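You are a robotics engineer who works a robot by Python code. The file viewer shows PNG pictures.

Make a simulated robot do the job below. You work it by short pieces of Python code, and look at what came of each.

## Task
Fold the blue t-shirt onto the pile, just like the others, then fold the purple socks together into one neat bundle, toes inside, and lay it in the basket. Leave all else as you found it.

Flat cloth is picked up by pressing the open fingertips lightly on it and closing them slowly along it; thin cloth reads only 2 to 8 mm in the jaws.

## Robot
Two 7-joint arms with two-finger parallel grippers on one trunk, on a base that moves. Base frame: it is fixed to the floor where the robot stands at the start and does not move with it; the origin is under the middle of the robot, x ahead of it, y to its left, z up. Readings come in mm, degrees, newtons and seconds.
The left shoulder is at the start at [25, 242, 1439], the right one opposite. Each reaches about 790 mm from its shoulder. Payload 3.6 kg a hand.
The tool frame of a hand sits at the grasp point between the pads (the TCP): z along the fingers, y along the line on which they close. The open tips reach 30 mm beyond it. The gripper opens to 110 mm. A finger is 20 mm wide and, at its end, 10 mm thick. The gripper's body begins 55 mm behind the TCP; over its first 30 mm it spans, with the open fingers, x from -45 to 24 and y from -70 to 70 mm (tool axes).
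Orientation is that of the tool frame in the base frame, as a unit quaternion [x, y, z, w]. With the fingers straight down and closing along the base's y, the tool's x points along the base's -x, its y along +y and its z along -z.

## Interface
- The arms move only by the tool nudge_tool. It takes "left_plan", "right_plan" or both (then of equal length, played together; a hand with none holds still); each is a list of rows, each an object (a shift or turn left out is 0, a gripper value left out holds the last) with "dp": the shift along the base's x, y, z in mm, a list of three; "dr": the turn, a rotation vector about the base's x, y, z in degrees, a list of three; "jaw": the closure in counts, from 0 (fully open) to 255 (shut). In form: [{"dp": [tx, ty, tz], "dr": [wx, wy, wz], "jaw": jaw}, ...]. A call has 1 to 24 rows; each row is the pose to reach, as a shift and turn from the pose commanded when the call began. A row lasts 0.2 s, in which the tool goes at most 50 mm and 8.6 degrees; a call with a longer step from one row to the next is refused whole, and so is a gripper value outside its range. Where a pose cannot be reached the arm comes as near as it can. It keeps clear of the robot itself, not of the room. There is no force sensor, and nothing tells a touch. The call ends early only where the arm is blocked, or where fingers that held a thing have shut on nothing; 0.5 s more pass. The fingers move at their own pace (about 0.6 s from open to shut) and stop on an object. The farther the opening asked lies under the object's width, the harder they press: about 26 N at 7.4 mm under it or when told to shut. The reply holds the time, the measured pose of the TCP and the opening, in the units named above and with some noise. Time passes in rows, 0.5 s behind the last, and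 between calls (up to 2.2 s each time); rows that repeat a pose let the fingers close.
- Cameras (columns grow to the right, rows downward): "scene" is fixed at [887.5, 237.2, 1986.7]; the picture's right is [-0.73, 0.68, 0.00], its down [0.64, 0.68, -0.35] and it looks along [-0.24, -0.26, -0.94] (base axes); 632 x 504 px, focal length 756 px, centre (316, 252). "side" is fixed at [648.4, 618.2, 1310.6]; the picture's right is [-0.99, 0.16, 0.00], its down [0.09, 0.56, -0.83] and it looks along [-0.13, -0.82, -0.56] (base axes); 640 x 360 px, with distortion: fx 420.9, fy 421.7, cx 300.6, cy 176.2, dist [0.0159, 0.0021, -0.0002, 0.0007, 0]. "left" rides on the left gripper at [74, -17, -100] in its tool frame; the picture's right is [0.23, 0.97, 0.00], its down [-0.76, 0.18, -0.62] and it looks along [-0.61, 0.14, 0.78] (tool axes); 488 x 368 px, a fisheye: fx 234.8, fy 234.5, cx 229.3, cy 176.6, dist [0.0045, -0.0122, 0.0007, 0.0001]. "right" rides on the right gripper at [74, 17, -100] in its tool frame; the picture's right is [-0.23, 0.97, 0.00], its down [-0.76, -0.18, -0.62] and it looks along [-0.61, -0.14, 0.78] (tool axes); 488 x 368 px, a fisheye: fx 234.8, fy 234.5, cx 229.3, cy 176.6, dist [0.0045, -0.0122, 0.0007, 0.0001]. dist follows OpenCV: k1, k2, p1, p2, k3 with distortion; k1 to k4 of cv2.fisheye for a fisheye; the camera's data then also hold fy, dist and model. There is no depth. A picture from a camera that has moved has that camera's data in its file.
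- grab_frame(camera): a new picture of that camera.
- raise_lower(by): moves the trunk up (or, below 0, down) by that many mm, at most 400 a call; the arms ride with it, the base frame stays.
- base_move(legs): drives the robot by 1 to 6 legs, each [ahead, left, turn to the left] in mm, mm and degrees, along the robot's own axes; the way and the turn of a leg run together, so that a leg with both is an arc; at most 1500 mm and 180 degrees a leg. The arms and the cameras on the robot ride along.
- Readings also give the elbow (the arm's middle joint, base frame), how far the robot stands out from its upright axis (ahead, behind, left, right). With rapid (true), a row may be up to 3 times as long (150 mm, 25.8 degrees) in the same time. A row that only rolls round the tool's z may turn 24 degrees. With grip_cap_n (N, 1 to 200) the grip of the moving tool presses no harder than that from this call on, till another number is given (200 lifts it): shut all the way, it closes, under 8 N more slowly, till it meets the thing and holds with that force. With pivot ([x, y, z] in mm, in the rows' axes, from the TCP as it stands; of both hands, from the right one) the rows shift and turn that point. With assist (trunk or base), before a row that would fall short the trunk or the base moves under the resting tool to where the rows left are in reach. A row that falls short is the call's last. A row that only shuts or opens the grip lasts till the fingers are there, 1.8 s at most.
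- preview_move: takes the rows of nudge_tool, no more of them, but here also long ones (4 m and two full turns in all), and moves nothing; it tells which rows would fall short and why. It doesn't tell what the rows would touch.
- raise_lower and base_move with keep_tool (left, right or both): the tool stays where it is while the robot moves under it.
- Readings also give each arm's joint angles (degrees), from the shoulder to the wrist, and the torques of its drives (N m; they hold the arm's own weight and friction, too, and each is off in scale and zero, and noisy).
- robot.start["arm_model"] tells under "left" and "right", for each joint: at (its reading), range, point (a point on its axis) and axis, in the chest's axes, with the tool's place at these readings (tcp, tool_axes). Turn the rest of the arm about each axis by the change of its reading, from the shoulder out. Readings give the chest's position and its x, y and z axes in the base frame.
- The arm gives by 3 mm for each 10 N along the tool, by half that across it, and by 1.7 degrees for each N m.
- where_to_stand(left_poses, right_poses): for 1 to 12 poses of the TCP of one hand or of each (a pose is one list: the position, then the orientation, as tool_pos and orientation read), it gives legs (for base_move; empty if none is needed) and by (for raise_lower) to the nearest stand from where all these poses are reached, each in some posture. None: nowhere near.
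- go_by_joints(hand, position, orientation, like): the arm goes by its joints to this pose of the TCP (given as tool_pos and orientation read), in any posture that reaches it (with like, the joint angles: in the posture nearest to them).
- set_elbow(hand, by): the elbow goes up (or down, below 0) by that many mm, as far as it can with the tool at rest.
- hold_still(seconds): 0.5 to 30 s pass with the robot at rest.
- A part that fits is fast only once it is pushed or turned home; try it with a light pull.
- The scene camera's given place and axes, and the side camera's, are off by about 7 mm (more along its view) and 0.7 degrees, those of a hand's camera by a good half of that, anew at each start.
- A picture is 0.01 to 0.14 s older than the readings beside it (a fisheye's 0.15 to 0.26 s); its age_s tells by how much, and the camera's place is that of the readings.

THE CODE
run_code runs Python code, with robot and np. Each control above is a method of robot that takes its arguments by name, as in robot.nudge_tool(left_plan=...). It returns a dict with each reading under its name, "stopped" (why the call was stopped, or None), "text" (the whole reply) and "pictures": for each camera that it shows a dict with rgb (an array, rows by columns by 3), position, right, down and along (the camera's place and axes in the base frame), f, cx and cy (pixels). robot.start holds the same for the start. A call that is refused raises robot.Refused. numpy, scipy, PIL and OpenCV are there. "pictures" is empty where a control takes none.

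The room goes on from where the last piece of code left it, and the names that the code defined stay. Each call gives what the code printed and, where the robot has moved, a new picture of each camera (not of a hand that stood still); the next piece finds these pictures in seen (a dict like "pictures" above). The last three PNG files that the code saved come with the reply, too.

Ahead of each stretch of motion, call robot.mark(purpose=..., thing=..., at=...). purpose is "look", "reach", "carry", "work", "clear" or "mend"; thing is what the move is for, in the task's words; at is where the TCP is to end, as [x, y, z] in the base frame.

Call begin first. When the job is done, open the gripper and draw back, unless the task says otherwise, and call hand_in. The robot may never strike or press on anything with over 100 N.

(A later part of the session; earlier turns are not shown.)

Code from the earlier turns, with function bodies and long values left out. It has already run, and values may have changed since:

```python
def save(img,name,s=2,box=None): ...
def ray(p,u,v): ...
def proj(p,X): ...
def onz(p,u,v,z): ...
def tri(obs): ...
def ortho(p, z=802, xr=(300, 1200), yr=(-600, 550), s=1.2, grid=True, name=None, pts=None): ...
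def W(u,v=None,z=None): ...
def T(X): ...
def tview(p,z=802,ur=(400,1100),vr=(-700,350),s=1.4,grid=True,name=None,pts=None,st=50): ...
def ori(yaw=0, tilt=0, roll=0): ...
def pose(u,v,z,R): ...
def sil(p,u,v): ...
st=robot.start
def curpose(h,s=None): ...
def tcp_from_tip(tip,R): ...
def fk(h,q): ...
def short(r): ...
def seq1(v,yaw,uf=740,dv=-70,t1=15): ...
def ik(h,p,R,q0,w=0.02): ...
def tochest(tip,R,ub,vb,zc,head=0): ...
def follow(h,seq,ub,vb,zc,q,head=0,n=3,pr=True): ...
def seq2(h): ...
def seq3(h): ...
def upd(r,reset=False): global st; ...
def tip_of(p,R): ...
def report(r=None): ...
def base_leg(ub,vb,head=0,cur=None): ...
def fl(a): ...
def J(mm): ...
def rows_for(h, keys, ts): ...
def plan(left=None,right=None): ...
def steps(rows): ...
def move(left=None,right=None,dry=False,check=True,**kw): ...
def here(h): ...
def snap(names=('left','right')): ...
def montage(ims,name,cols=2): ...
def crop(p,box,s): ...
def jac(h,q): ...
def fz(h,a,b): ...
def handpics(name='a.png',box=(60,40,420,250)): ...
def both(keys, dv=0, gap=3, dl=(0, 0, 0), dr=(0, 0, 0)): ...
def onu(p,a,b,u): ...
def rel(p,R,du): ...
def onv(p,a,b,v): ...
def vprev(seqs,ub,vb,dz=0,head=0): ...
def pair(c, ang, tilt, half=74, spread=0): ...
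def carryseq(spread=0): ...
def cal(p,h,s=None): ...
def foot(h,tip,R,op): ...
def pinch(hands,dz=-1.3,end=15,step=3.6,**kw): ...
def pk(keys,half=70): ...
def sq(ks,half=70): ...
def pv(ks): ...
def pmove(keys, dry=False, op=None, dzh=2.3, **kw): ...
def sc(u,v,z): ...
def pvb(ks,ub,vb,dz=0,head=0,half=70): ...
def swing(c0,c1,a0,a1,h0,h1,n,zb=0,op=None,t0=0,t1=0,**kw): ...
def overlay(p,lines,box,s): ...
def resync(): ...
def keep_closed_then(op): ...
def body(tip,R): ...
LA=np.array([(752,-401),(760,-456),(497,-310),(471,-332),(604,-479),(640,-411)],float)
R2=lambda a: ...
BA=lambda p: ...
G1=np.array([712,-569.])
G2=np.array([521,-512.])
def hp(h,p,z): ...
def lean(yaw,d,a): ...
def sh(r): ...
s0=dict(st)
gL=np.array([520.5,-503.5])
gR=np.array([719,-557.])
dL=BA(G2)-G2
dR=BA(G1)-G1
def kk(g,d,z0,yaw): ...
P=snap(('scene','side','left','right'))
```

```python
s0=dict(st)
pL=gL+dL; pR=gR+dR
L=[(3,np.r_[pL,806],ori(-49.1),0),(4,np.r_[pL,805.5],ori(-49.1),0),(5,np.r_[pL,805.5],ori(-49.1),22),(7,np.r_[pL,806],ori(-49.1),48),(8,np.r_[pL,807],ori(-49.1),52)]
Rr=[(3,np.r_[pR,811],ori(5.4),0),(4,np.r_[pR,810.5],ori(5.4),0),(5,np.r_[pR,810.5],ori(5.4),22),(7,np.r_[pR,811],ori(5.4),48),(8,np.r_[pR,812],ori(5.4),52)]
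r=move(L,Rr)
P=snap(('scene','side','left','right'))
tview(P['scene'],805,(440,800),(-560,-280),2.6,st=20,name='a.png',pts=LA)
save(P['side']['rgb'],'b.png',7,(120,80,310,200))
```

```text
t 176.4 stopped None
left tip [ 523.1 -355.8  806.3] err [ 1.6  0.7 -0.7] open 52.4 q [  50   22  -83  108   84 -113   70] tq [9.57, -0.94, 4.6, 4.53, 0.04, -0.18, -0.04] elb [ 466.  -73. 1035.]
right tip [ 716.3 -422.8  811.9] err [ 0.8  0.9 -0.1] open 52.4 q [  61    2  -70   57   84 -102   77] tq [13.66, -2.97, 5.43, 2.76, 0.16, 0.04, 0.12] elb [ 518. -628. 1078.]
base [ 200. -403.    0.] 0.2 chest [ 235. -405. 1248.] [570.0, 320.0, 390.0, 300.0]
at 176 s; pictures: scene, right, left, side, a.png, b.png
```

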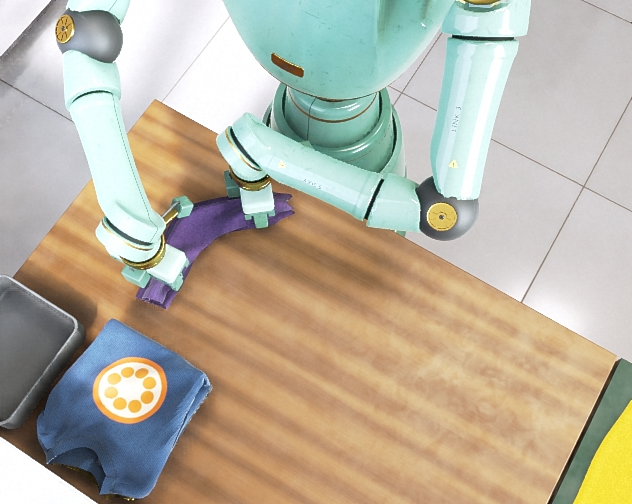

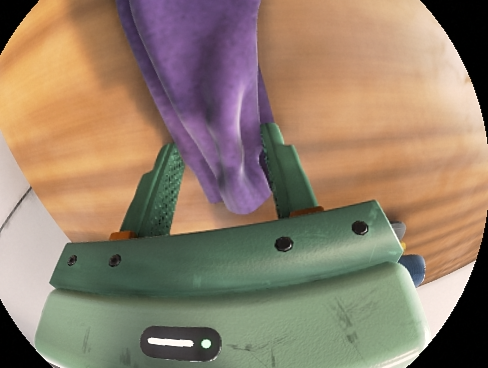

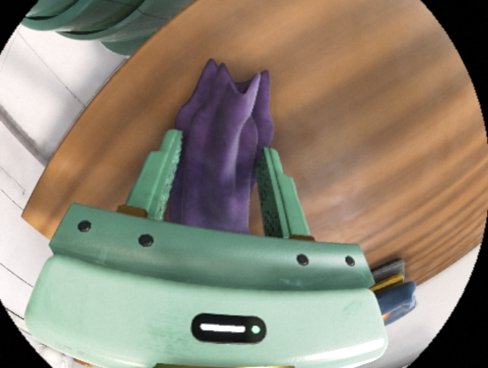

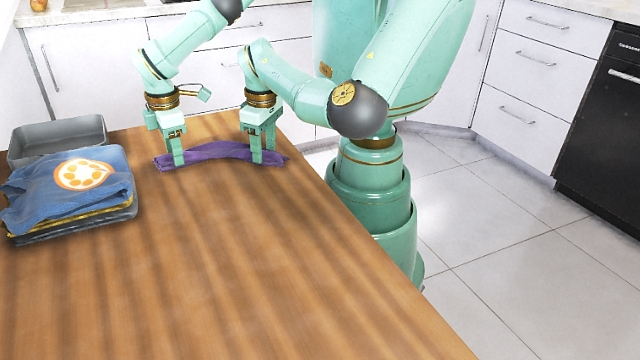

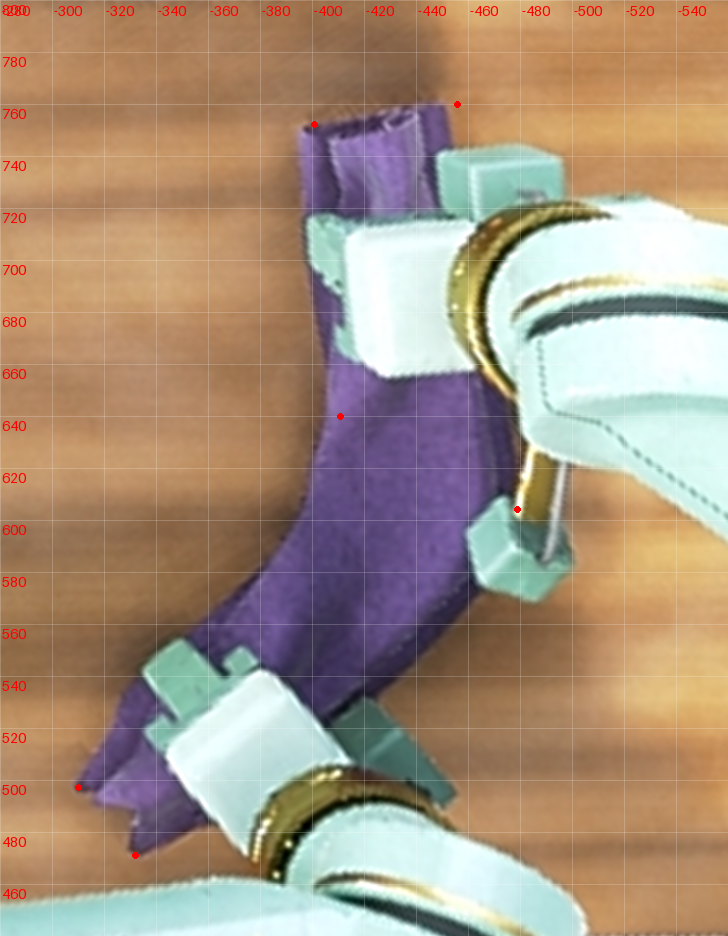

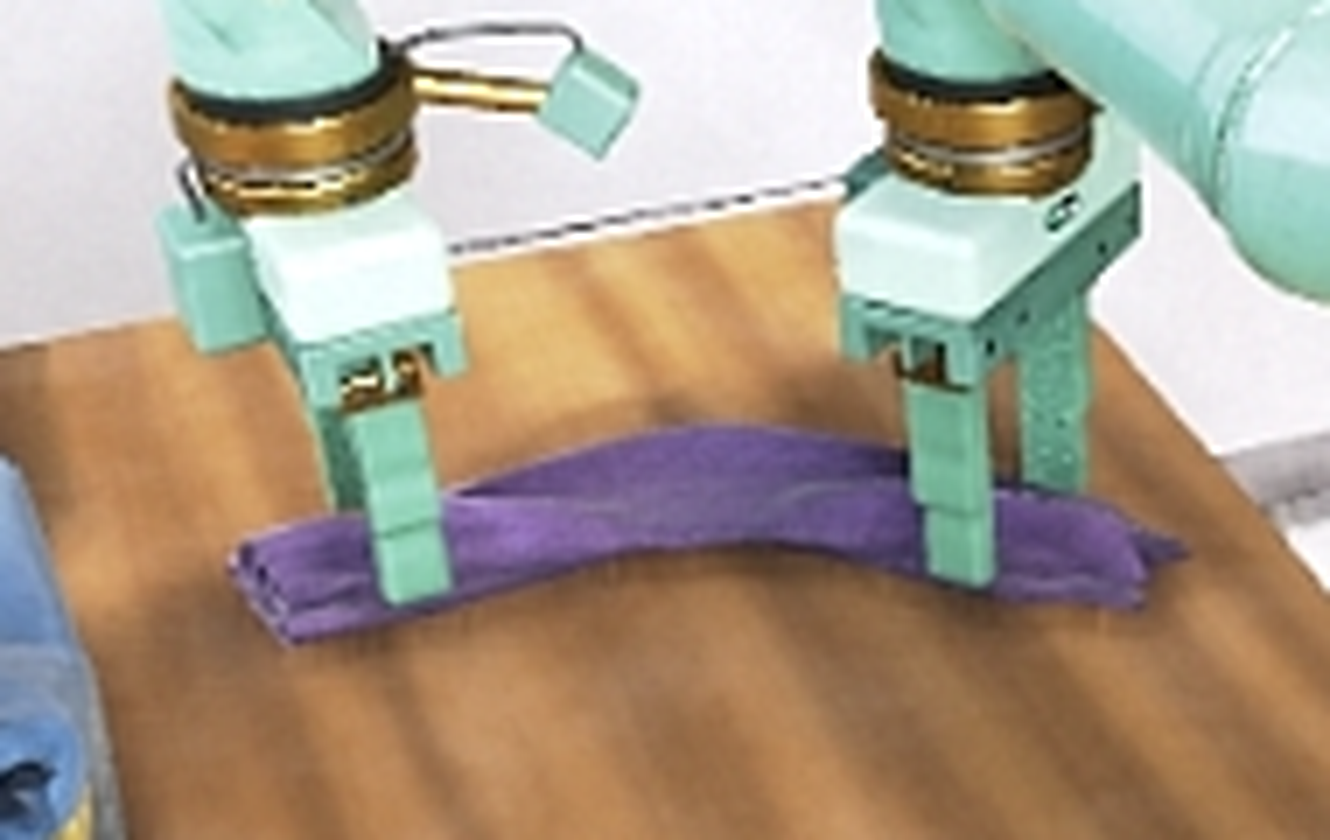

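```python
d1=np.array([0.66,-0.75]); d1/=np.linalg.norm(d1)
gT=np.array([484,-321.])+44*d1+[5,10]
robot.mark(purpose='reach',thing='toes of the purple socks',at=fl(W(*np.r_[gT,835])))
L=[(3,np.r_[pL+[0,2],852],ori(-49),54),(7,(590,-240,885),ori(-65),50),(12,(690,-190,880),ori(-84),42)]
Rr=[(3,np.r_[pR,856],ori(5.4),54),(8,(620,-405,872),ori(22),48),(14,np.r_[gT,842],ori(41.5),40)]
r=move(L,Rr)
if r:
    P=snap(('scene','side','right'))
    a=tview(cal(P['right'],'right'),812,(440,620),(-440,-260),5,st=20,pts=foot('right',np.r_[gT,800],ori(41.5),40))
    b=tview(P['scene'],808,(440,800),(-560,-280),2.5,st=20,pts=LA)
    montage([a,b],'a.png',2)
    save(P['side']['rgb'],'b.png',7,(120,80,310,200))
```

```text
t 179.8 stopped None
left tip [ 690.8 -189.   879.3] err [ 0.9  0.9 -0.7] open 41.2 q [  60   37  -64   91   99 -114    0] tq [12.66, 2.41, 5.77, 3.57, 0.0, -0.19, 0.0] elb [ 476.    3. 1101.]
right tip [ 518.4 -343.1  841.7] err [ 0.3  1.  -0.3] open 40.6 q [  55    3  -84   97   91 -120   89] tq [9.24, -3.25, 5.87, 3.3, 0.19, 0.12, 0.12] elb [ 494. -631. 1044.]
base [ 200. -403.    0.] 0.2 chest [ 235. -405. 1248.] [550.0, 320.0, 480.0, 300.0]
at 180 s; pictures: scene, right, left, side, a.png, b.png
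```

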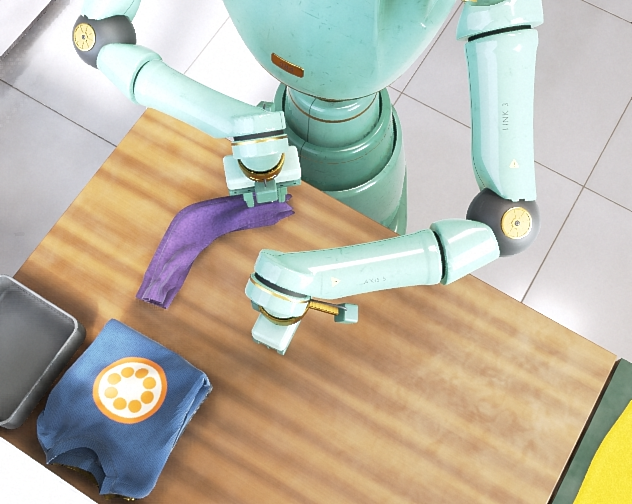

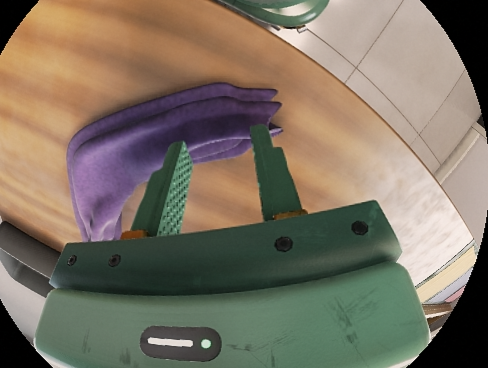

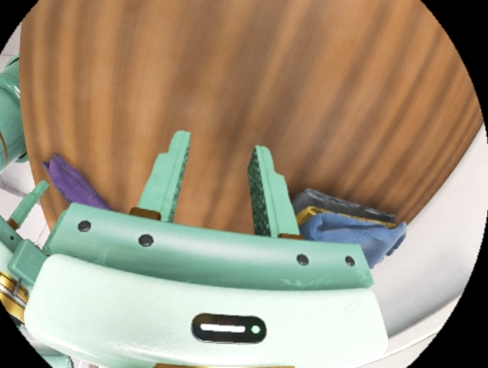

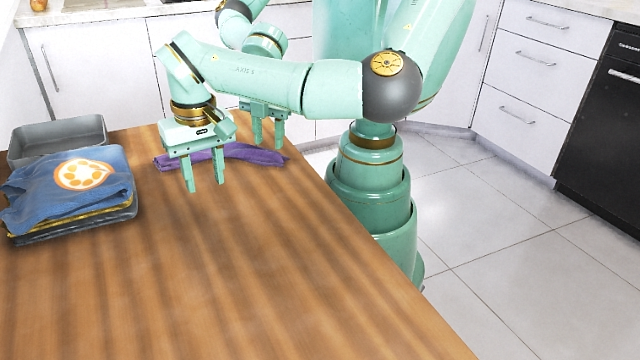

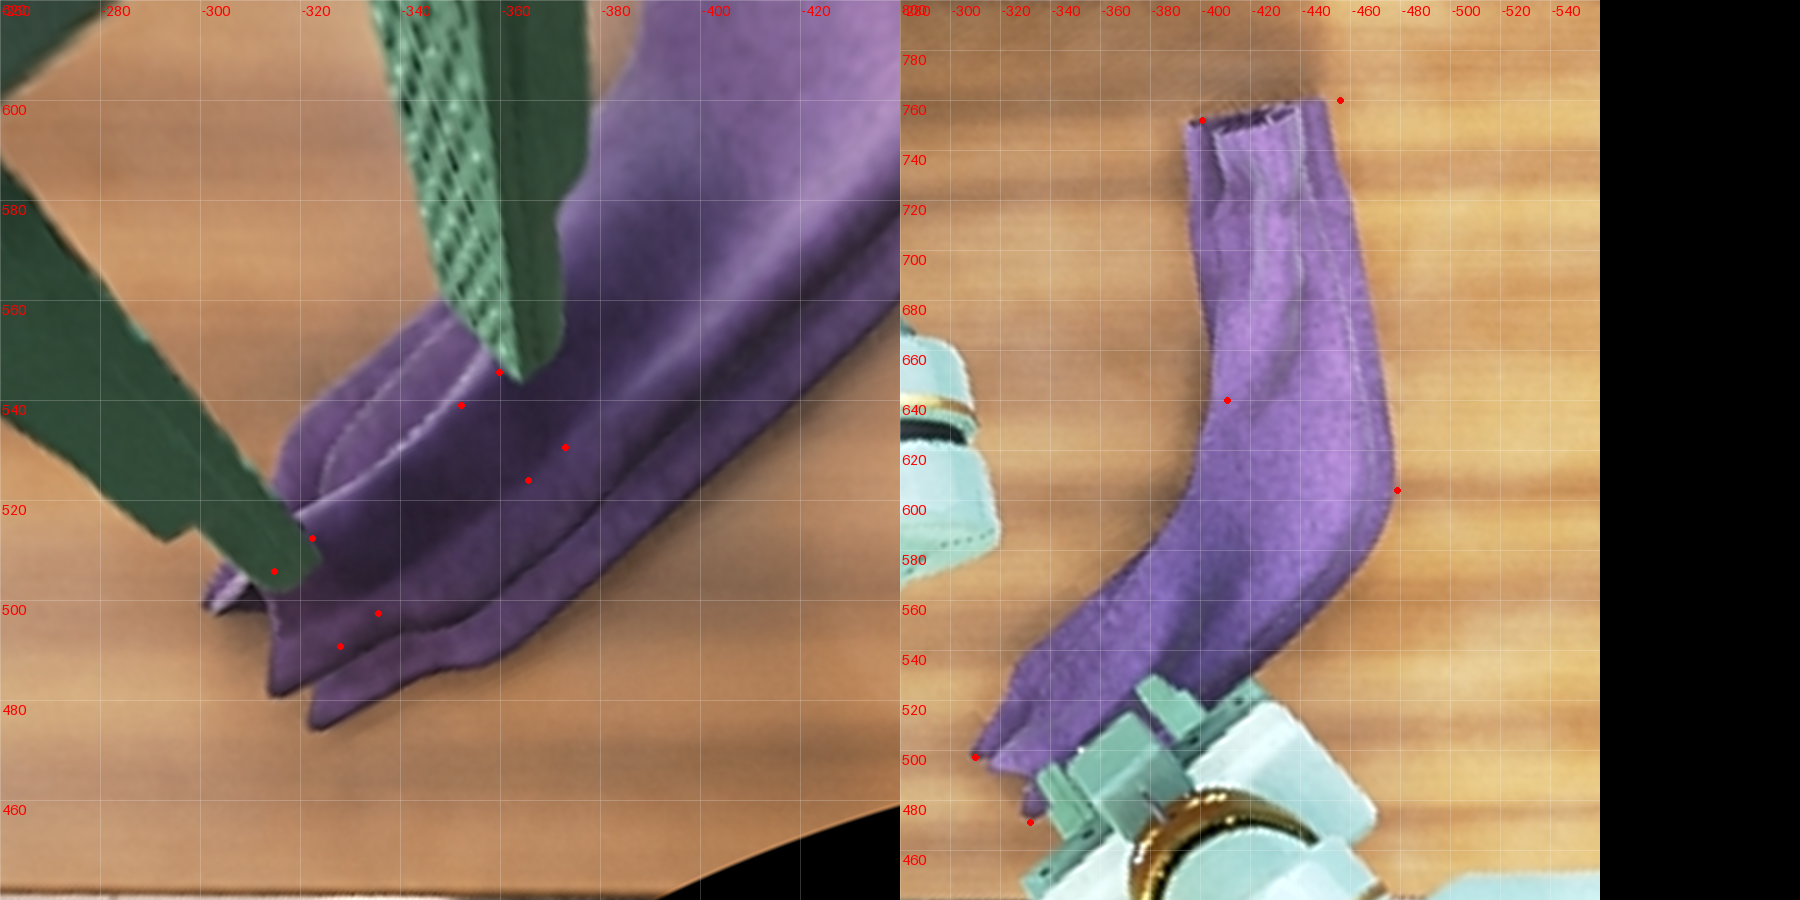

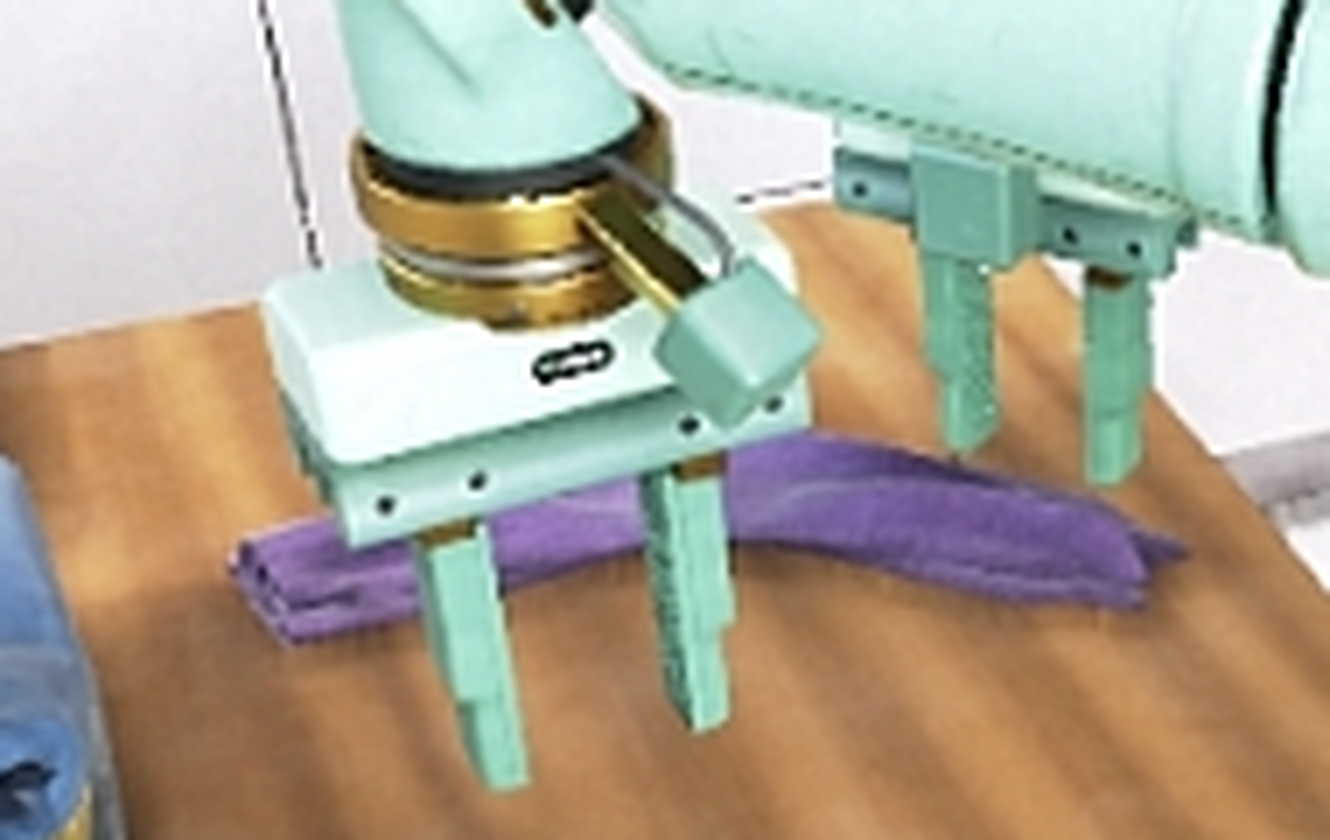

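```python
s0=dict(st)
gT=gT+[1,-1]
r=move(right=[(5,np.r_[gT,807.5],ori(41.5),40)])
print(fz('right',s0,st))
P=snap(('side','right'))
montage([crop(P['right'],(60,40,360,250),3.5),crop(P['side'],(150,100,310,190),6.5)],'a.png',1)
```

```text
t 181.2 stopped None
left tip [ 690.6 -189.   879.5] err [ 0.7  0.9 -0.5] open 41.2 q [  60   37  -64   91   99 -114    0] tq [12.62, 1.6, 5.57, 3.21, 0.03, -0.12, -0.05] elb [ 476.    3. 1101.]
right tip [ 519.4 -343.8  808.6] err [0.3 1.2 1.1] open 40.6 q [  51    3  -85   93   84 -115   83] tq [7.92, -3.16, 5.07, 3.01, 0.02, 0.13, 0.11] elb [ 481. -631. 1029.]
base [ 200. -403.    0.] 0.2 chest [ 234. -405. 1248.] [550.0, 320.0, 480.0, 300.0]
3.0
at 181 s; pictures: scene, right, side, a.png
```

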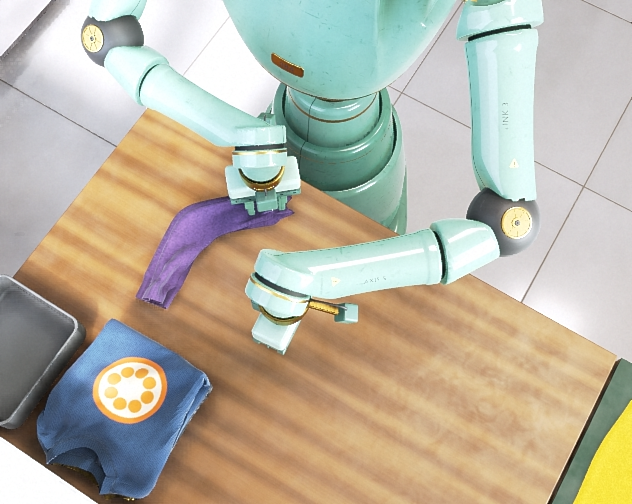

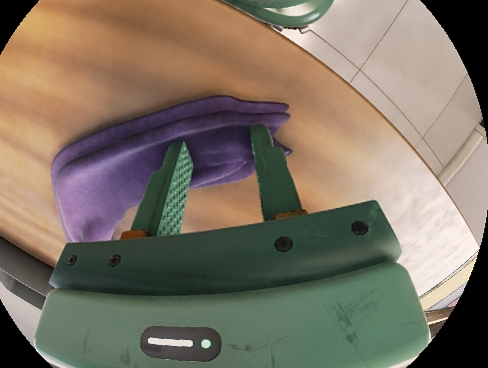

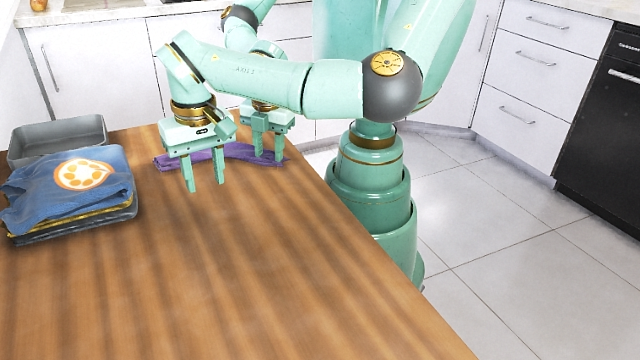

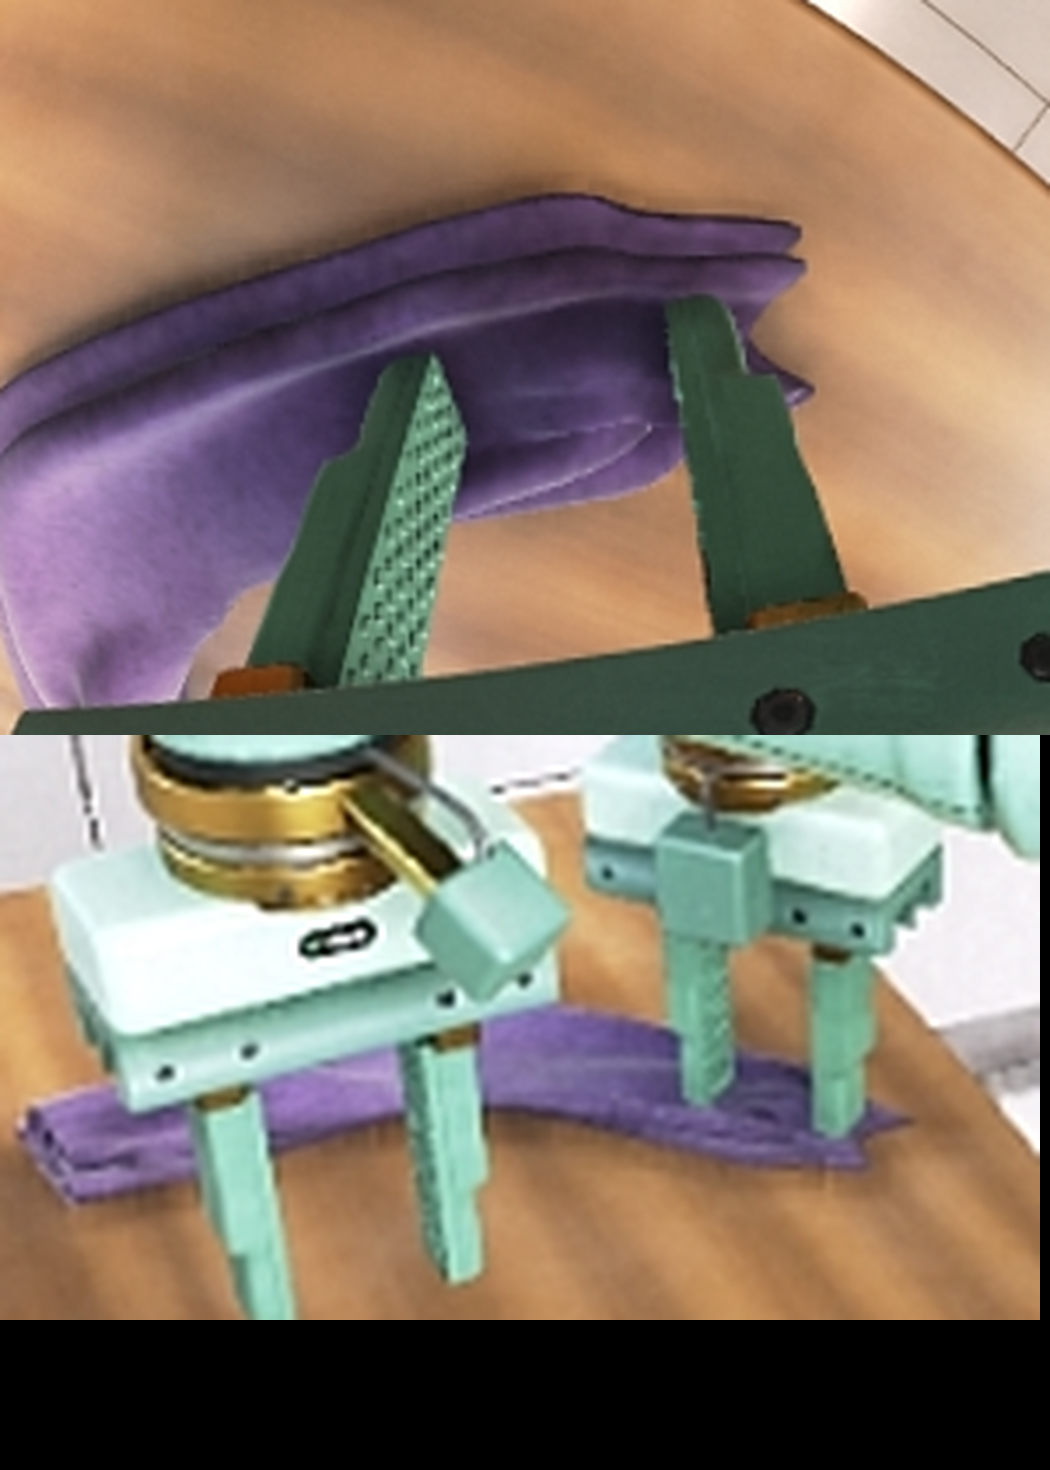

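```python
r=pinch(['right'],dz=-1.6,end=18)
P=snap(('side','right','scene'))
montage([crop(P['right'],(60,40,360,250),3.5),crop(P['side'],(150,100,310,190),6.5)],'a.png',1)
tview(P['scene'],808,(440,800),(-560,-280),2.5,st=20,pts=LA,name='b.png')
```

```text
t 185.0 stopped None
left tip [ 690.6 -189.1  879.4] err [ 0.7  0.8 -0.6] open 41.2 q [  60   37  -64   91   99 -114    0] tq [13.24, 1.84, 5.7, 3.38, 0.02, -0.18, -0.05] elb [ 476.    3. 1101.]
right tip [ 519.4 -343.5  808.2] err [0.4 1.4 2.3] open 3.9 q [  51    3  -84   93   84 -115   83] tq [7.43, -2.35, 4.09, 2.79, 0.17, 0.06, 0.13] elb [ 481. -631. 1029.]
base [ 200. -403.    0.] 0.2 chest [ 234. -405. 1248.] [550.0, 320.0, 480.0, 300.0]
at 185 s; pictures: scene, right, side, a.png, b.png
```

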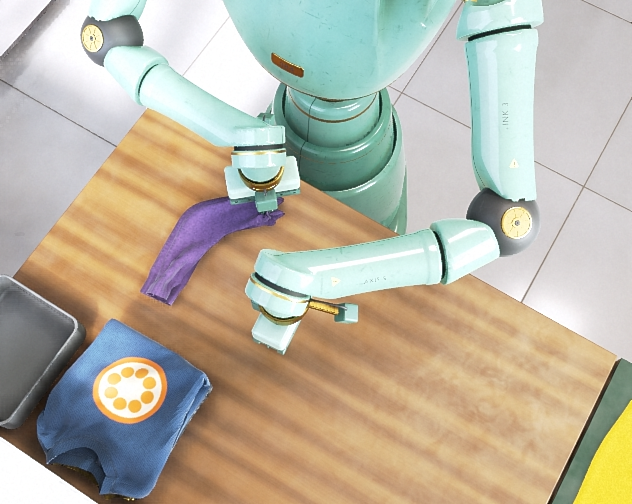

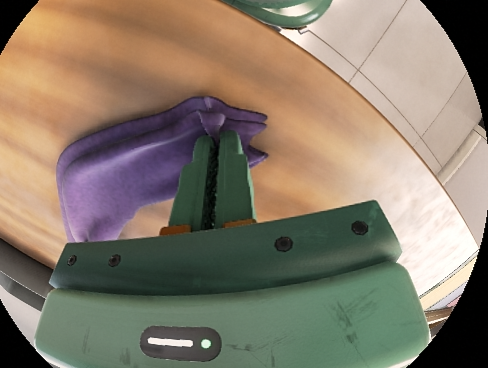

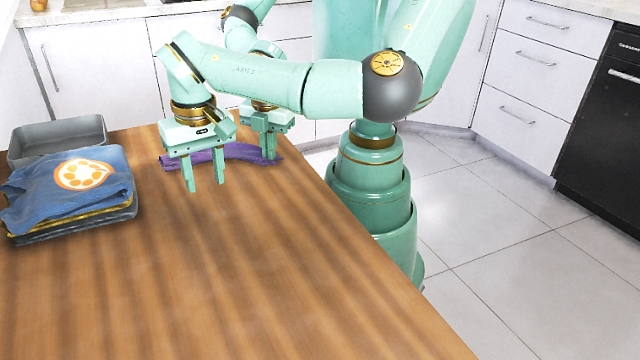

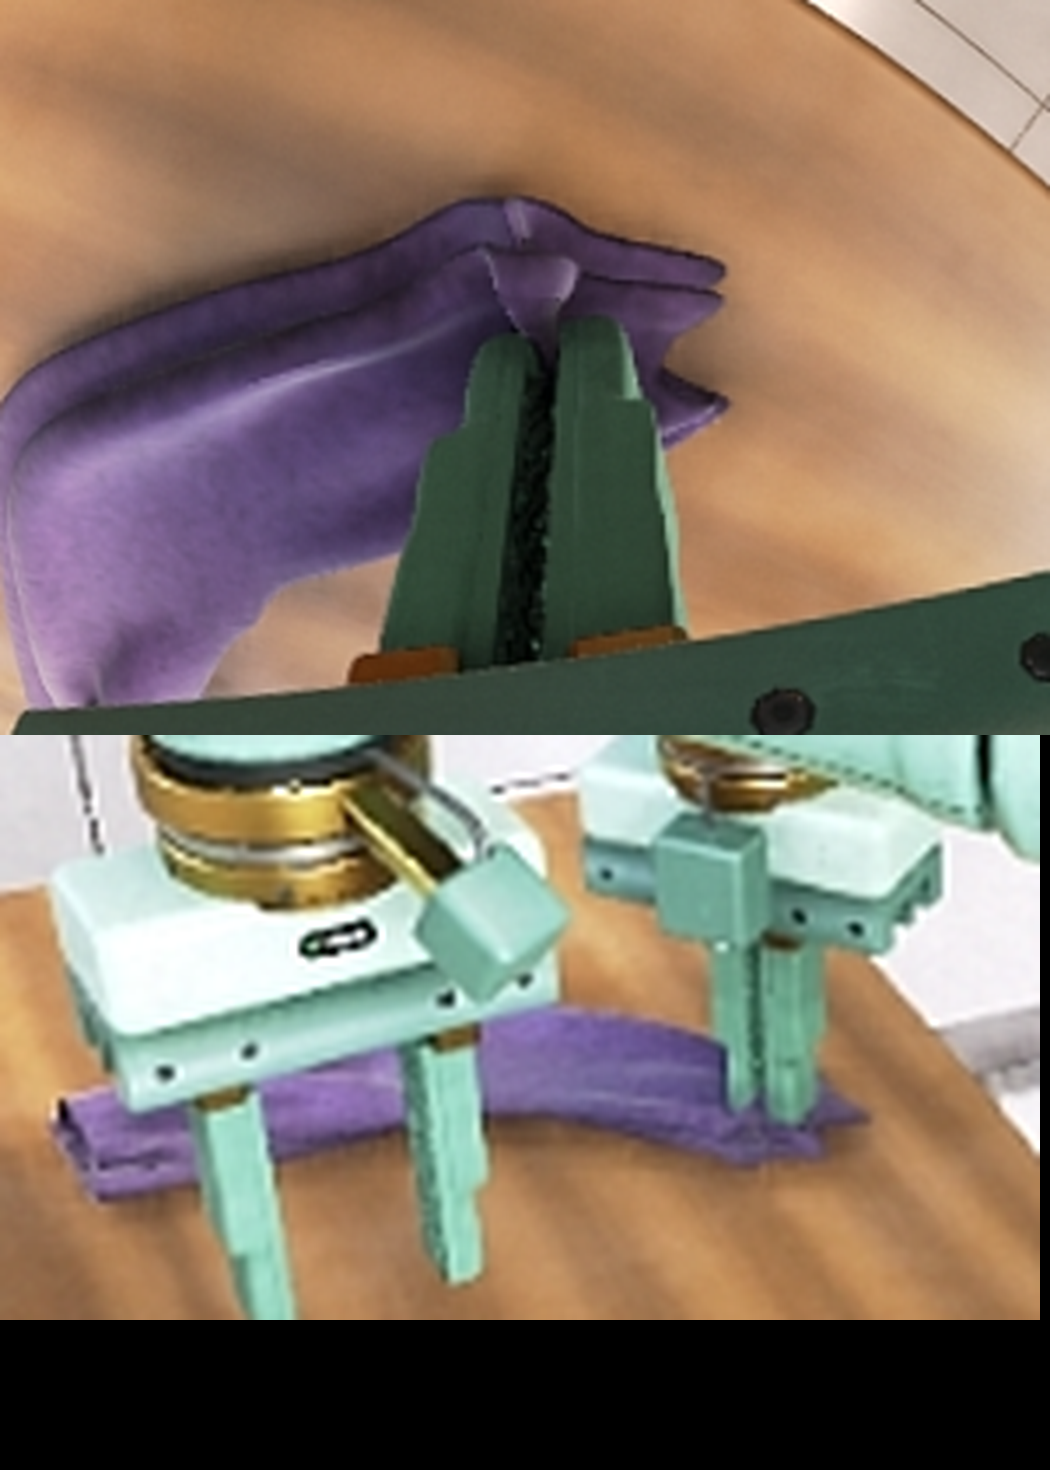

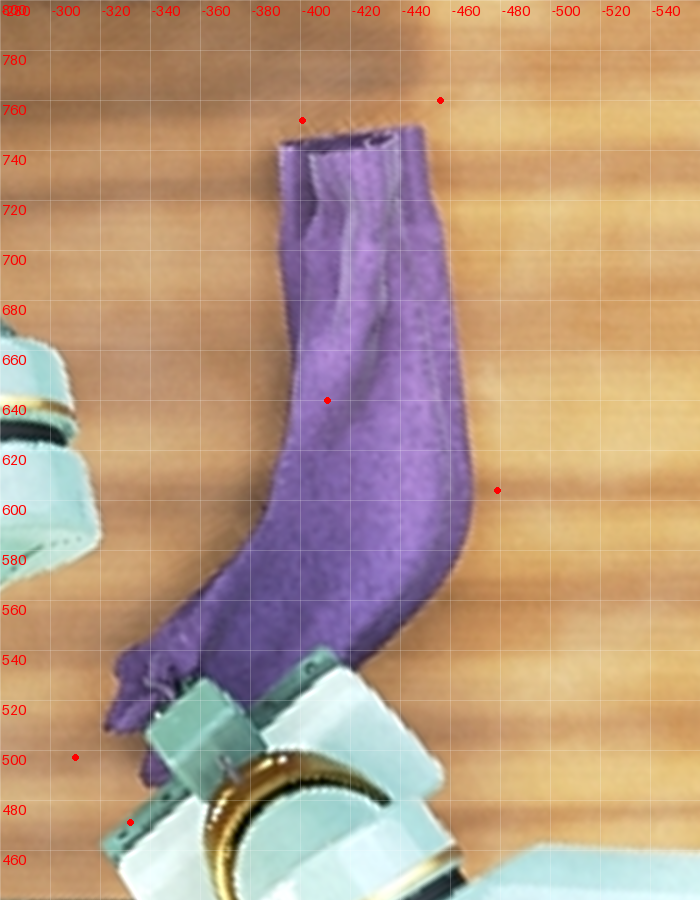

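```python
robot.mark(purpose='work',thing='fold the toes of the purple socks in',at=fl(W(590,-412,850)))
r=move(right=[(5,np.r_[gT+14*d1,842],lean(42,-d1,10))])
P=snap(('side','right','scene'))
montage([crop(P['right'],(60,40,360,250),3.5),crop(P['side'],(150,100,310,190),6.5)],'a.png',1)
tview(P['scene'],808,(440,800),(-560,-280),2.5,st=20,pts=LA,name='b.png')
```

```text
t 186.5 stopped None
left tip [ 690.9 -188.8  879.3] err [ 0.9  1.1 -0.7] open 41.2 q [  60   37  -64   91   99 -114    0] tq [13.2, 1.89, 5.72, 3.52, 0.02, -0.21, -0.05] elb [ 476.    3. 1101.]
right tip [ 529.1 -355.   841.9] err [ 0.6  0.6 -0. ] open 3.9 q [  53    9  -78   98   92 -112   77] tq [9.83, -2.99, 6.13, 3.39, 0.35, 0.29, 0.12] elb [ 488. -664. 1038.]
base [ 200. -403.    0.] 0.2 chest [ 235. -405. 1248.] [550.0, 320.0, 480.0, 320.0]
at 186 s; pictures: scene, right, side, a.png, b.png
```

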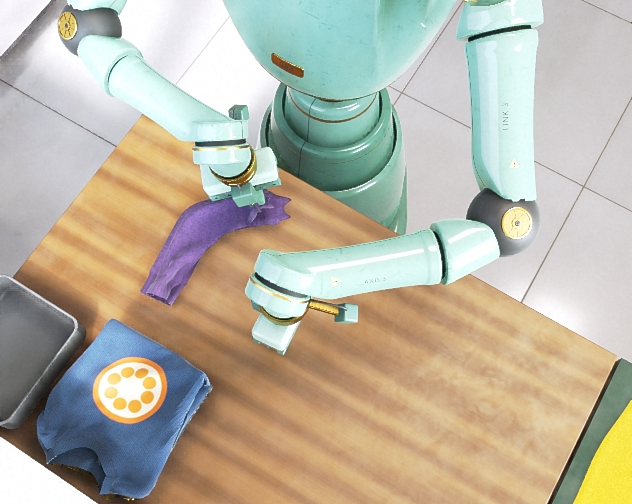

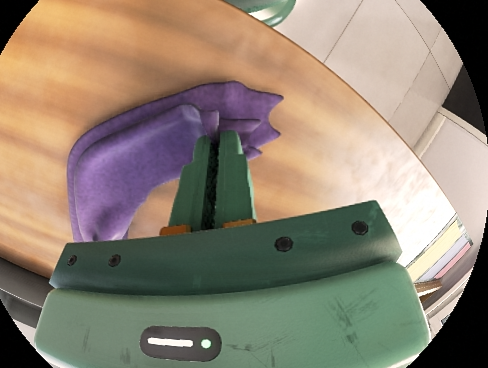

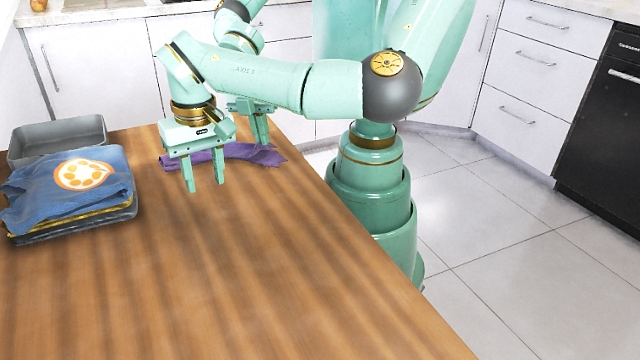

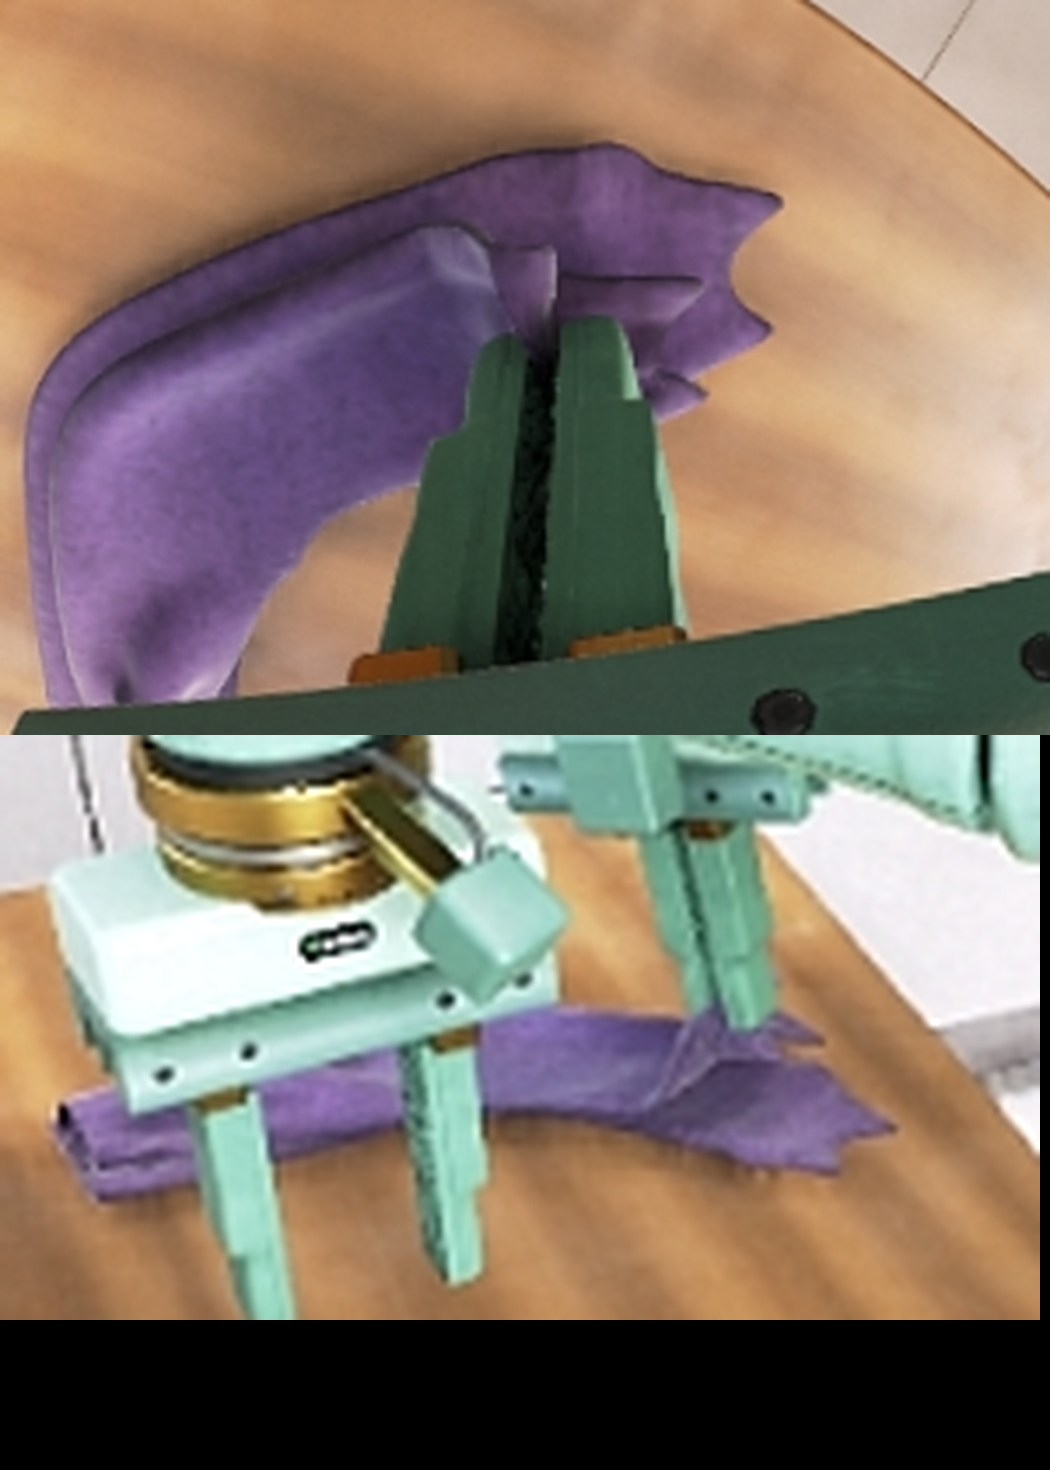

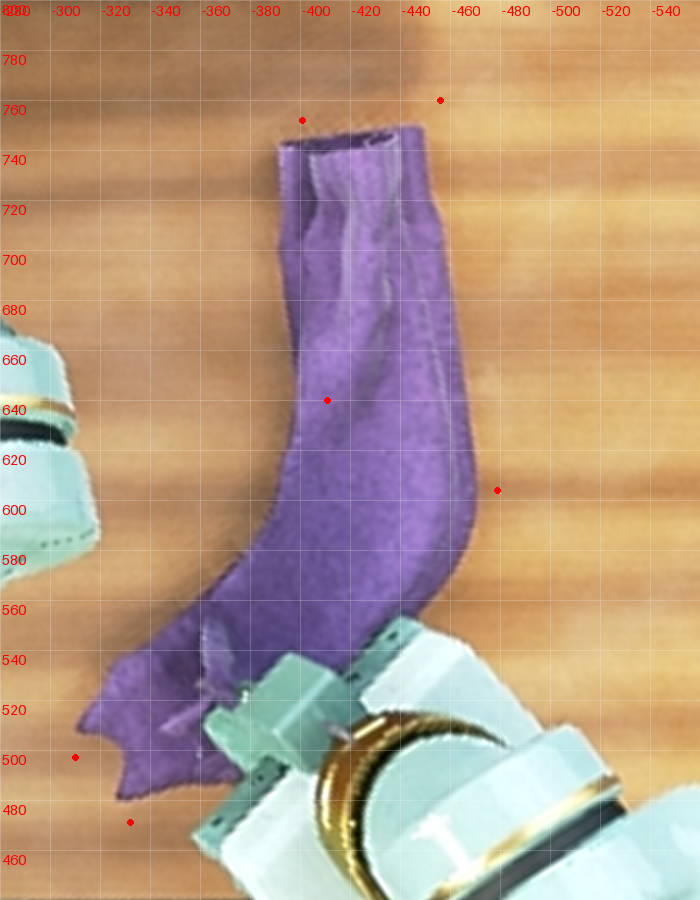

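```python
d2=np.array([0.865,-0.5])
r=move(right=[(4,(553,-378,850),lean(51,-(d1+d2),26)),(9,(583,-399,830),lean(60,-d2,42))])
if r:
    P=snap(('side','right','scene'))
    montage([crop(P['right'],(100,30,400,240),3.5),crop(P['side'],(150,100,310,190),6.5)],'a.png',1)
    tview(P['scene'],815,(440,800),(-560,-280),2.5,st=20,name='b.png')
```

```text
t 188.6 stopped None
left tip [ 690.9 -189.   879.3] err [ 1.   0.9 -0.7] open 41.2 q [  60   37  -64   91   99 -114    0] tq [12.93, 1.94, 5.83, 3.4, 0.03, -0.16, -0.05] elb [ 476.    3. 1101.]
right tip [ 583.6 -398.8  829.9] err [0.5 0.1 0. ] open 3.6 q [  53    7  -63   60  124 -117   24] tq [11.99, -1.49, 4.79, 3.73, 0.62, 0.31, 0.14] elb [ 494. -660. 1045.]
base [ 200. -403.    0.] 0.2 chest [ 235. -405. 1248.] [560.0, 320.0, 480.0, 330.0]
at 189 s; pictures: scene, right, side, a.png, b.png
```

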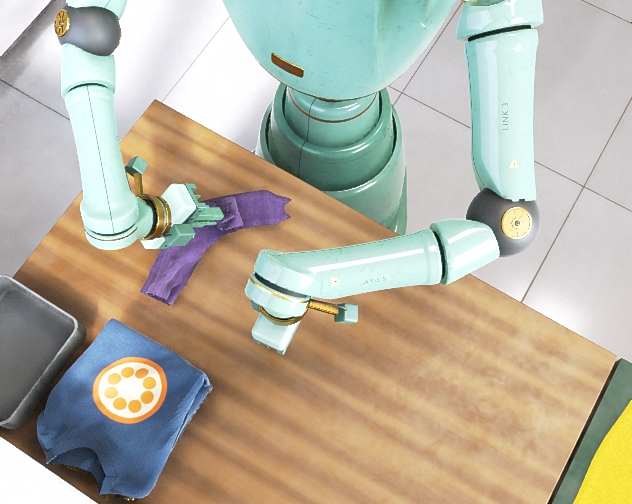

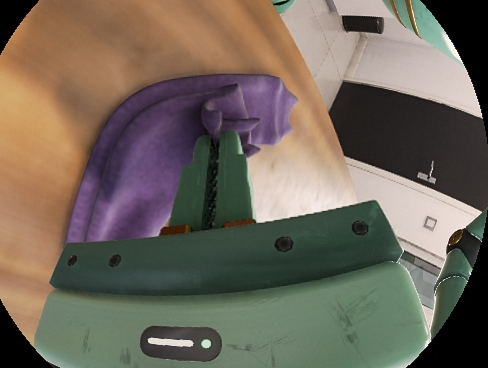

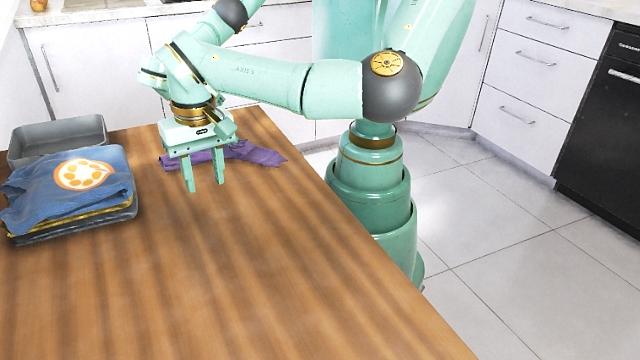

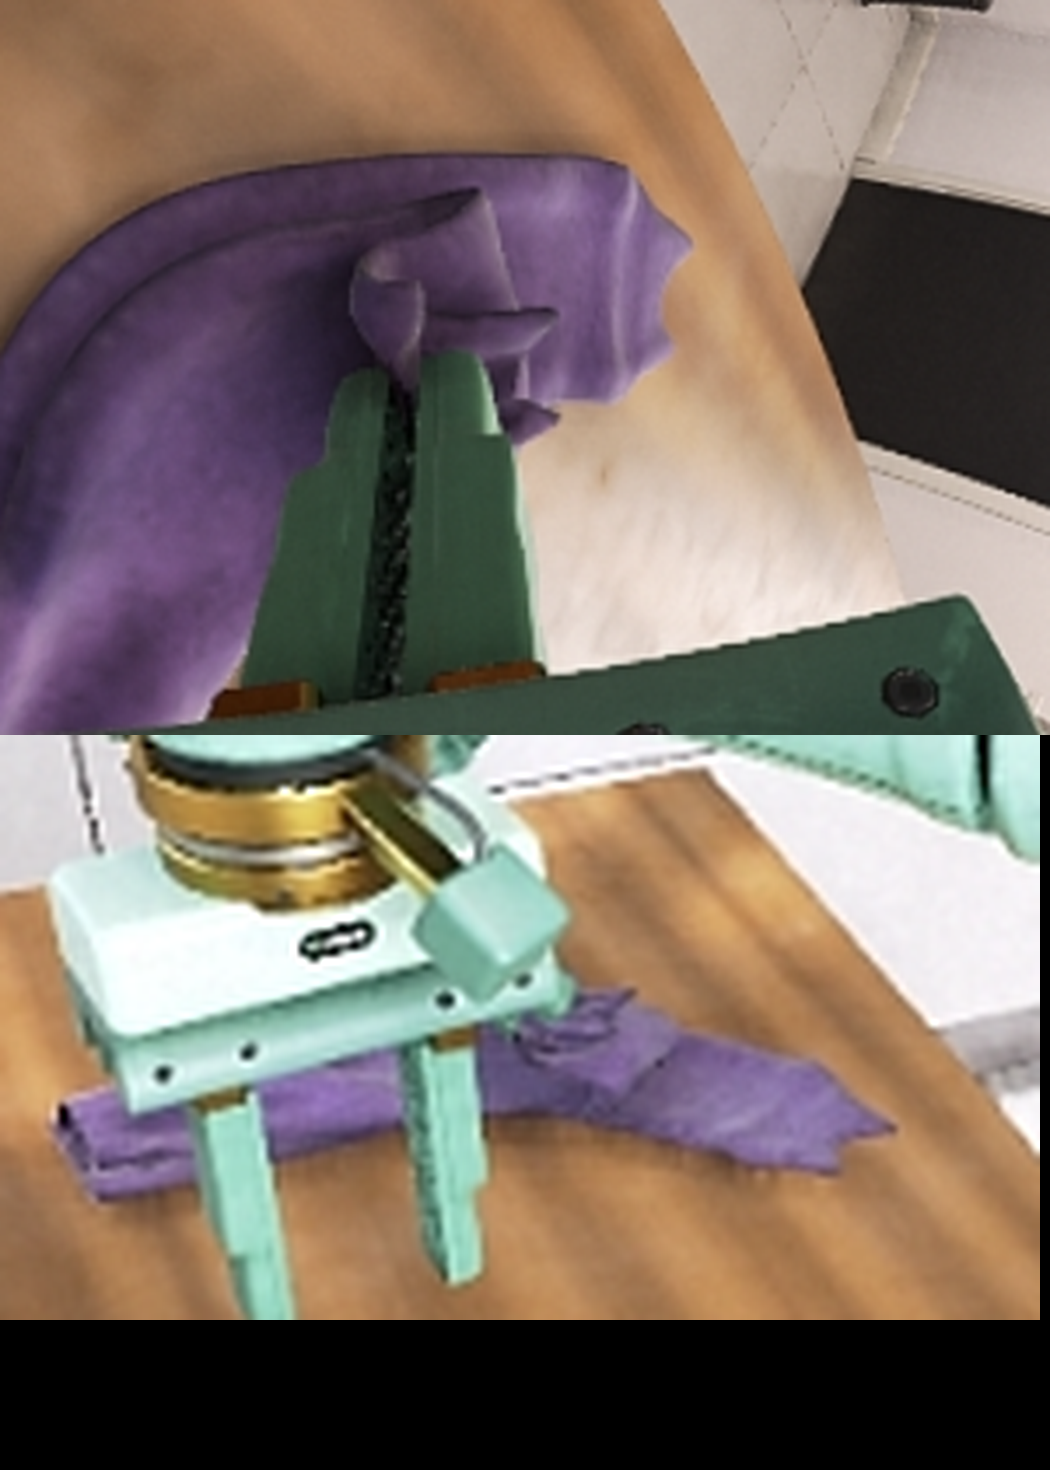

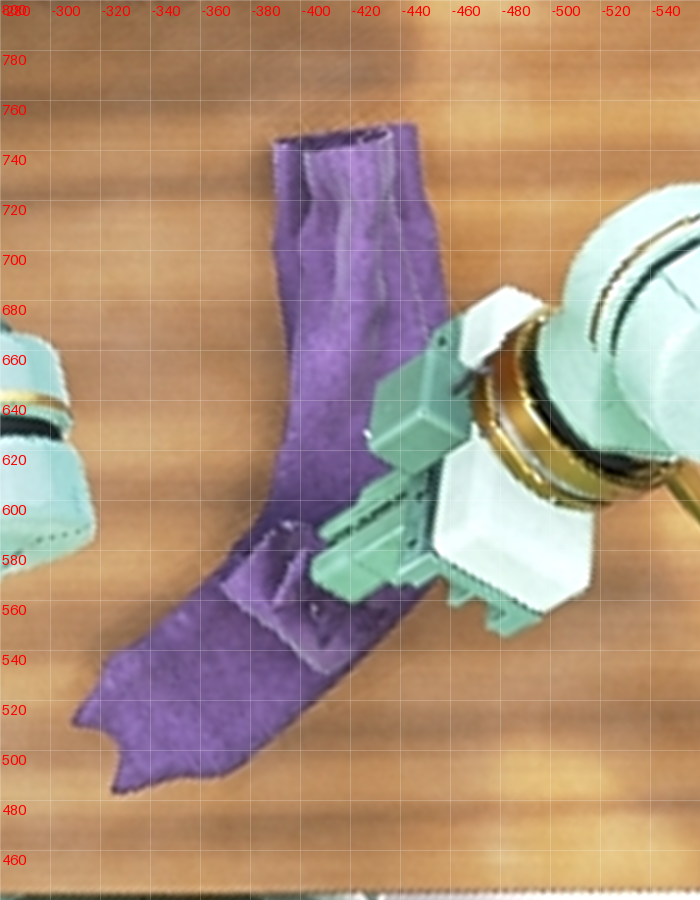

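```python
p0=np.array([583,-399.]); Rl=lean(60,-d2,42)
robot.mark(purpose='clear',thing='toe of the upper purple sock',at=fl(W(*np.r_[p0+50*d2,868])))
r=move(right=[(1,np.r_[p0+3*d2,827],Rl,0),(3,np.r_[p0+5*d2,827],Rl,20),(6,np.r_[p0+30*d2,840],Rl,22),(9,np.r_[p0+50*d2,868],lean(58,-d2,34),30)])
if r:
    P=snap(('side','right','scene'))
    montage([crop(P['right'],(100,30,400,240),3.5),crop(P['side'],(150,100,310,190),6.5)],'a.png',1)
    tview(P['scene'],815,(440,800),(-560,-280),2.5,st=20,name='b.png')
```

```text
t 191.3 stopped None
left tip [ 690.7 -189.   879.2] err [ 0.9  0.9 -0.8] open 41.2 q [  60   37  -64   91   99 -114    0] tq [13.13, 1.97, 5.75, 3.54, 0.02, -0.23, -0.05] elb [ 476.    3. 1101.]
right tip [ 626.4 -423.2  867.7] err [-0.1  0.7 -0.2] open 30.5 q [  60   10  -64   64  124 -119   30] tq [12.47, -1.47, 5.73, 3.18, 0.67, 0.19, 0.04] elb [ 515. -677. 1074.]
base [ 200. -403.    0.] 0.2 chest [ 235. -405. 1248.] [580.0, 320.0, 480.0, 350.0]
at 191 s; pictures: scene, right, side, a.png, b.png
```

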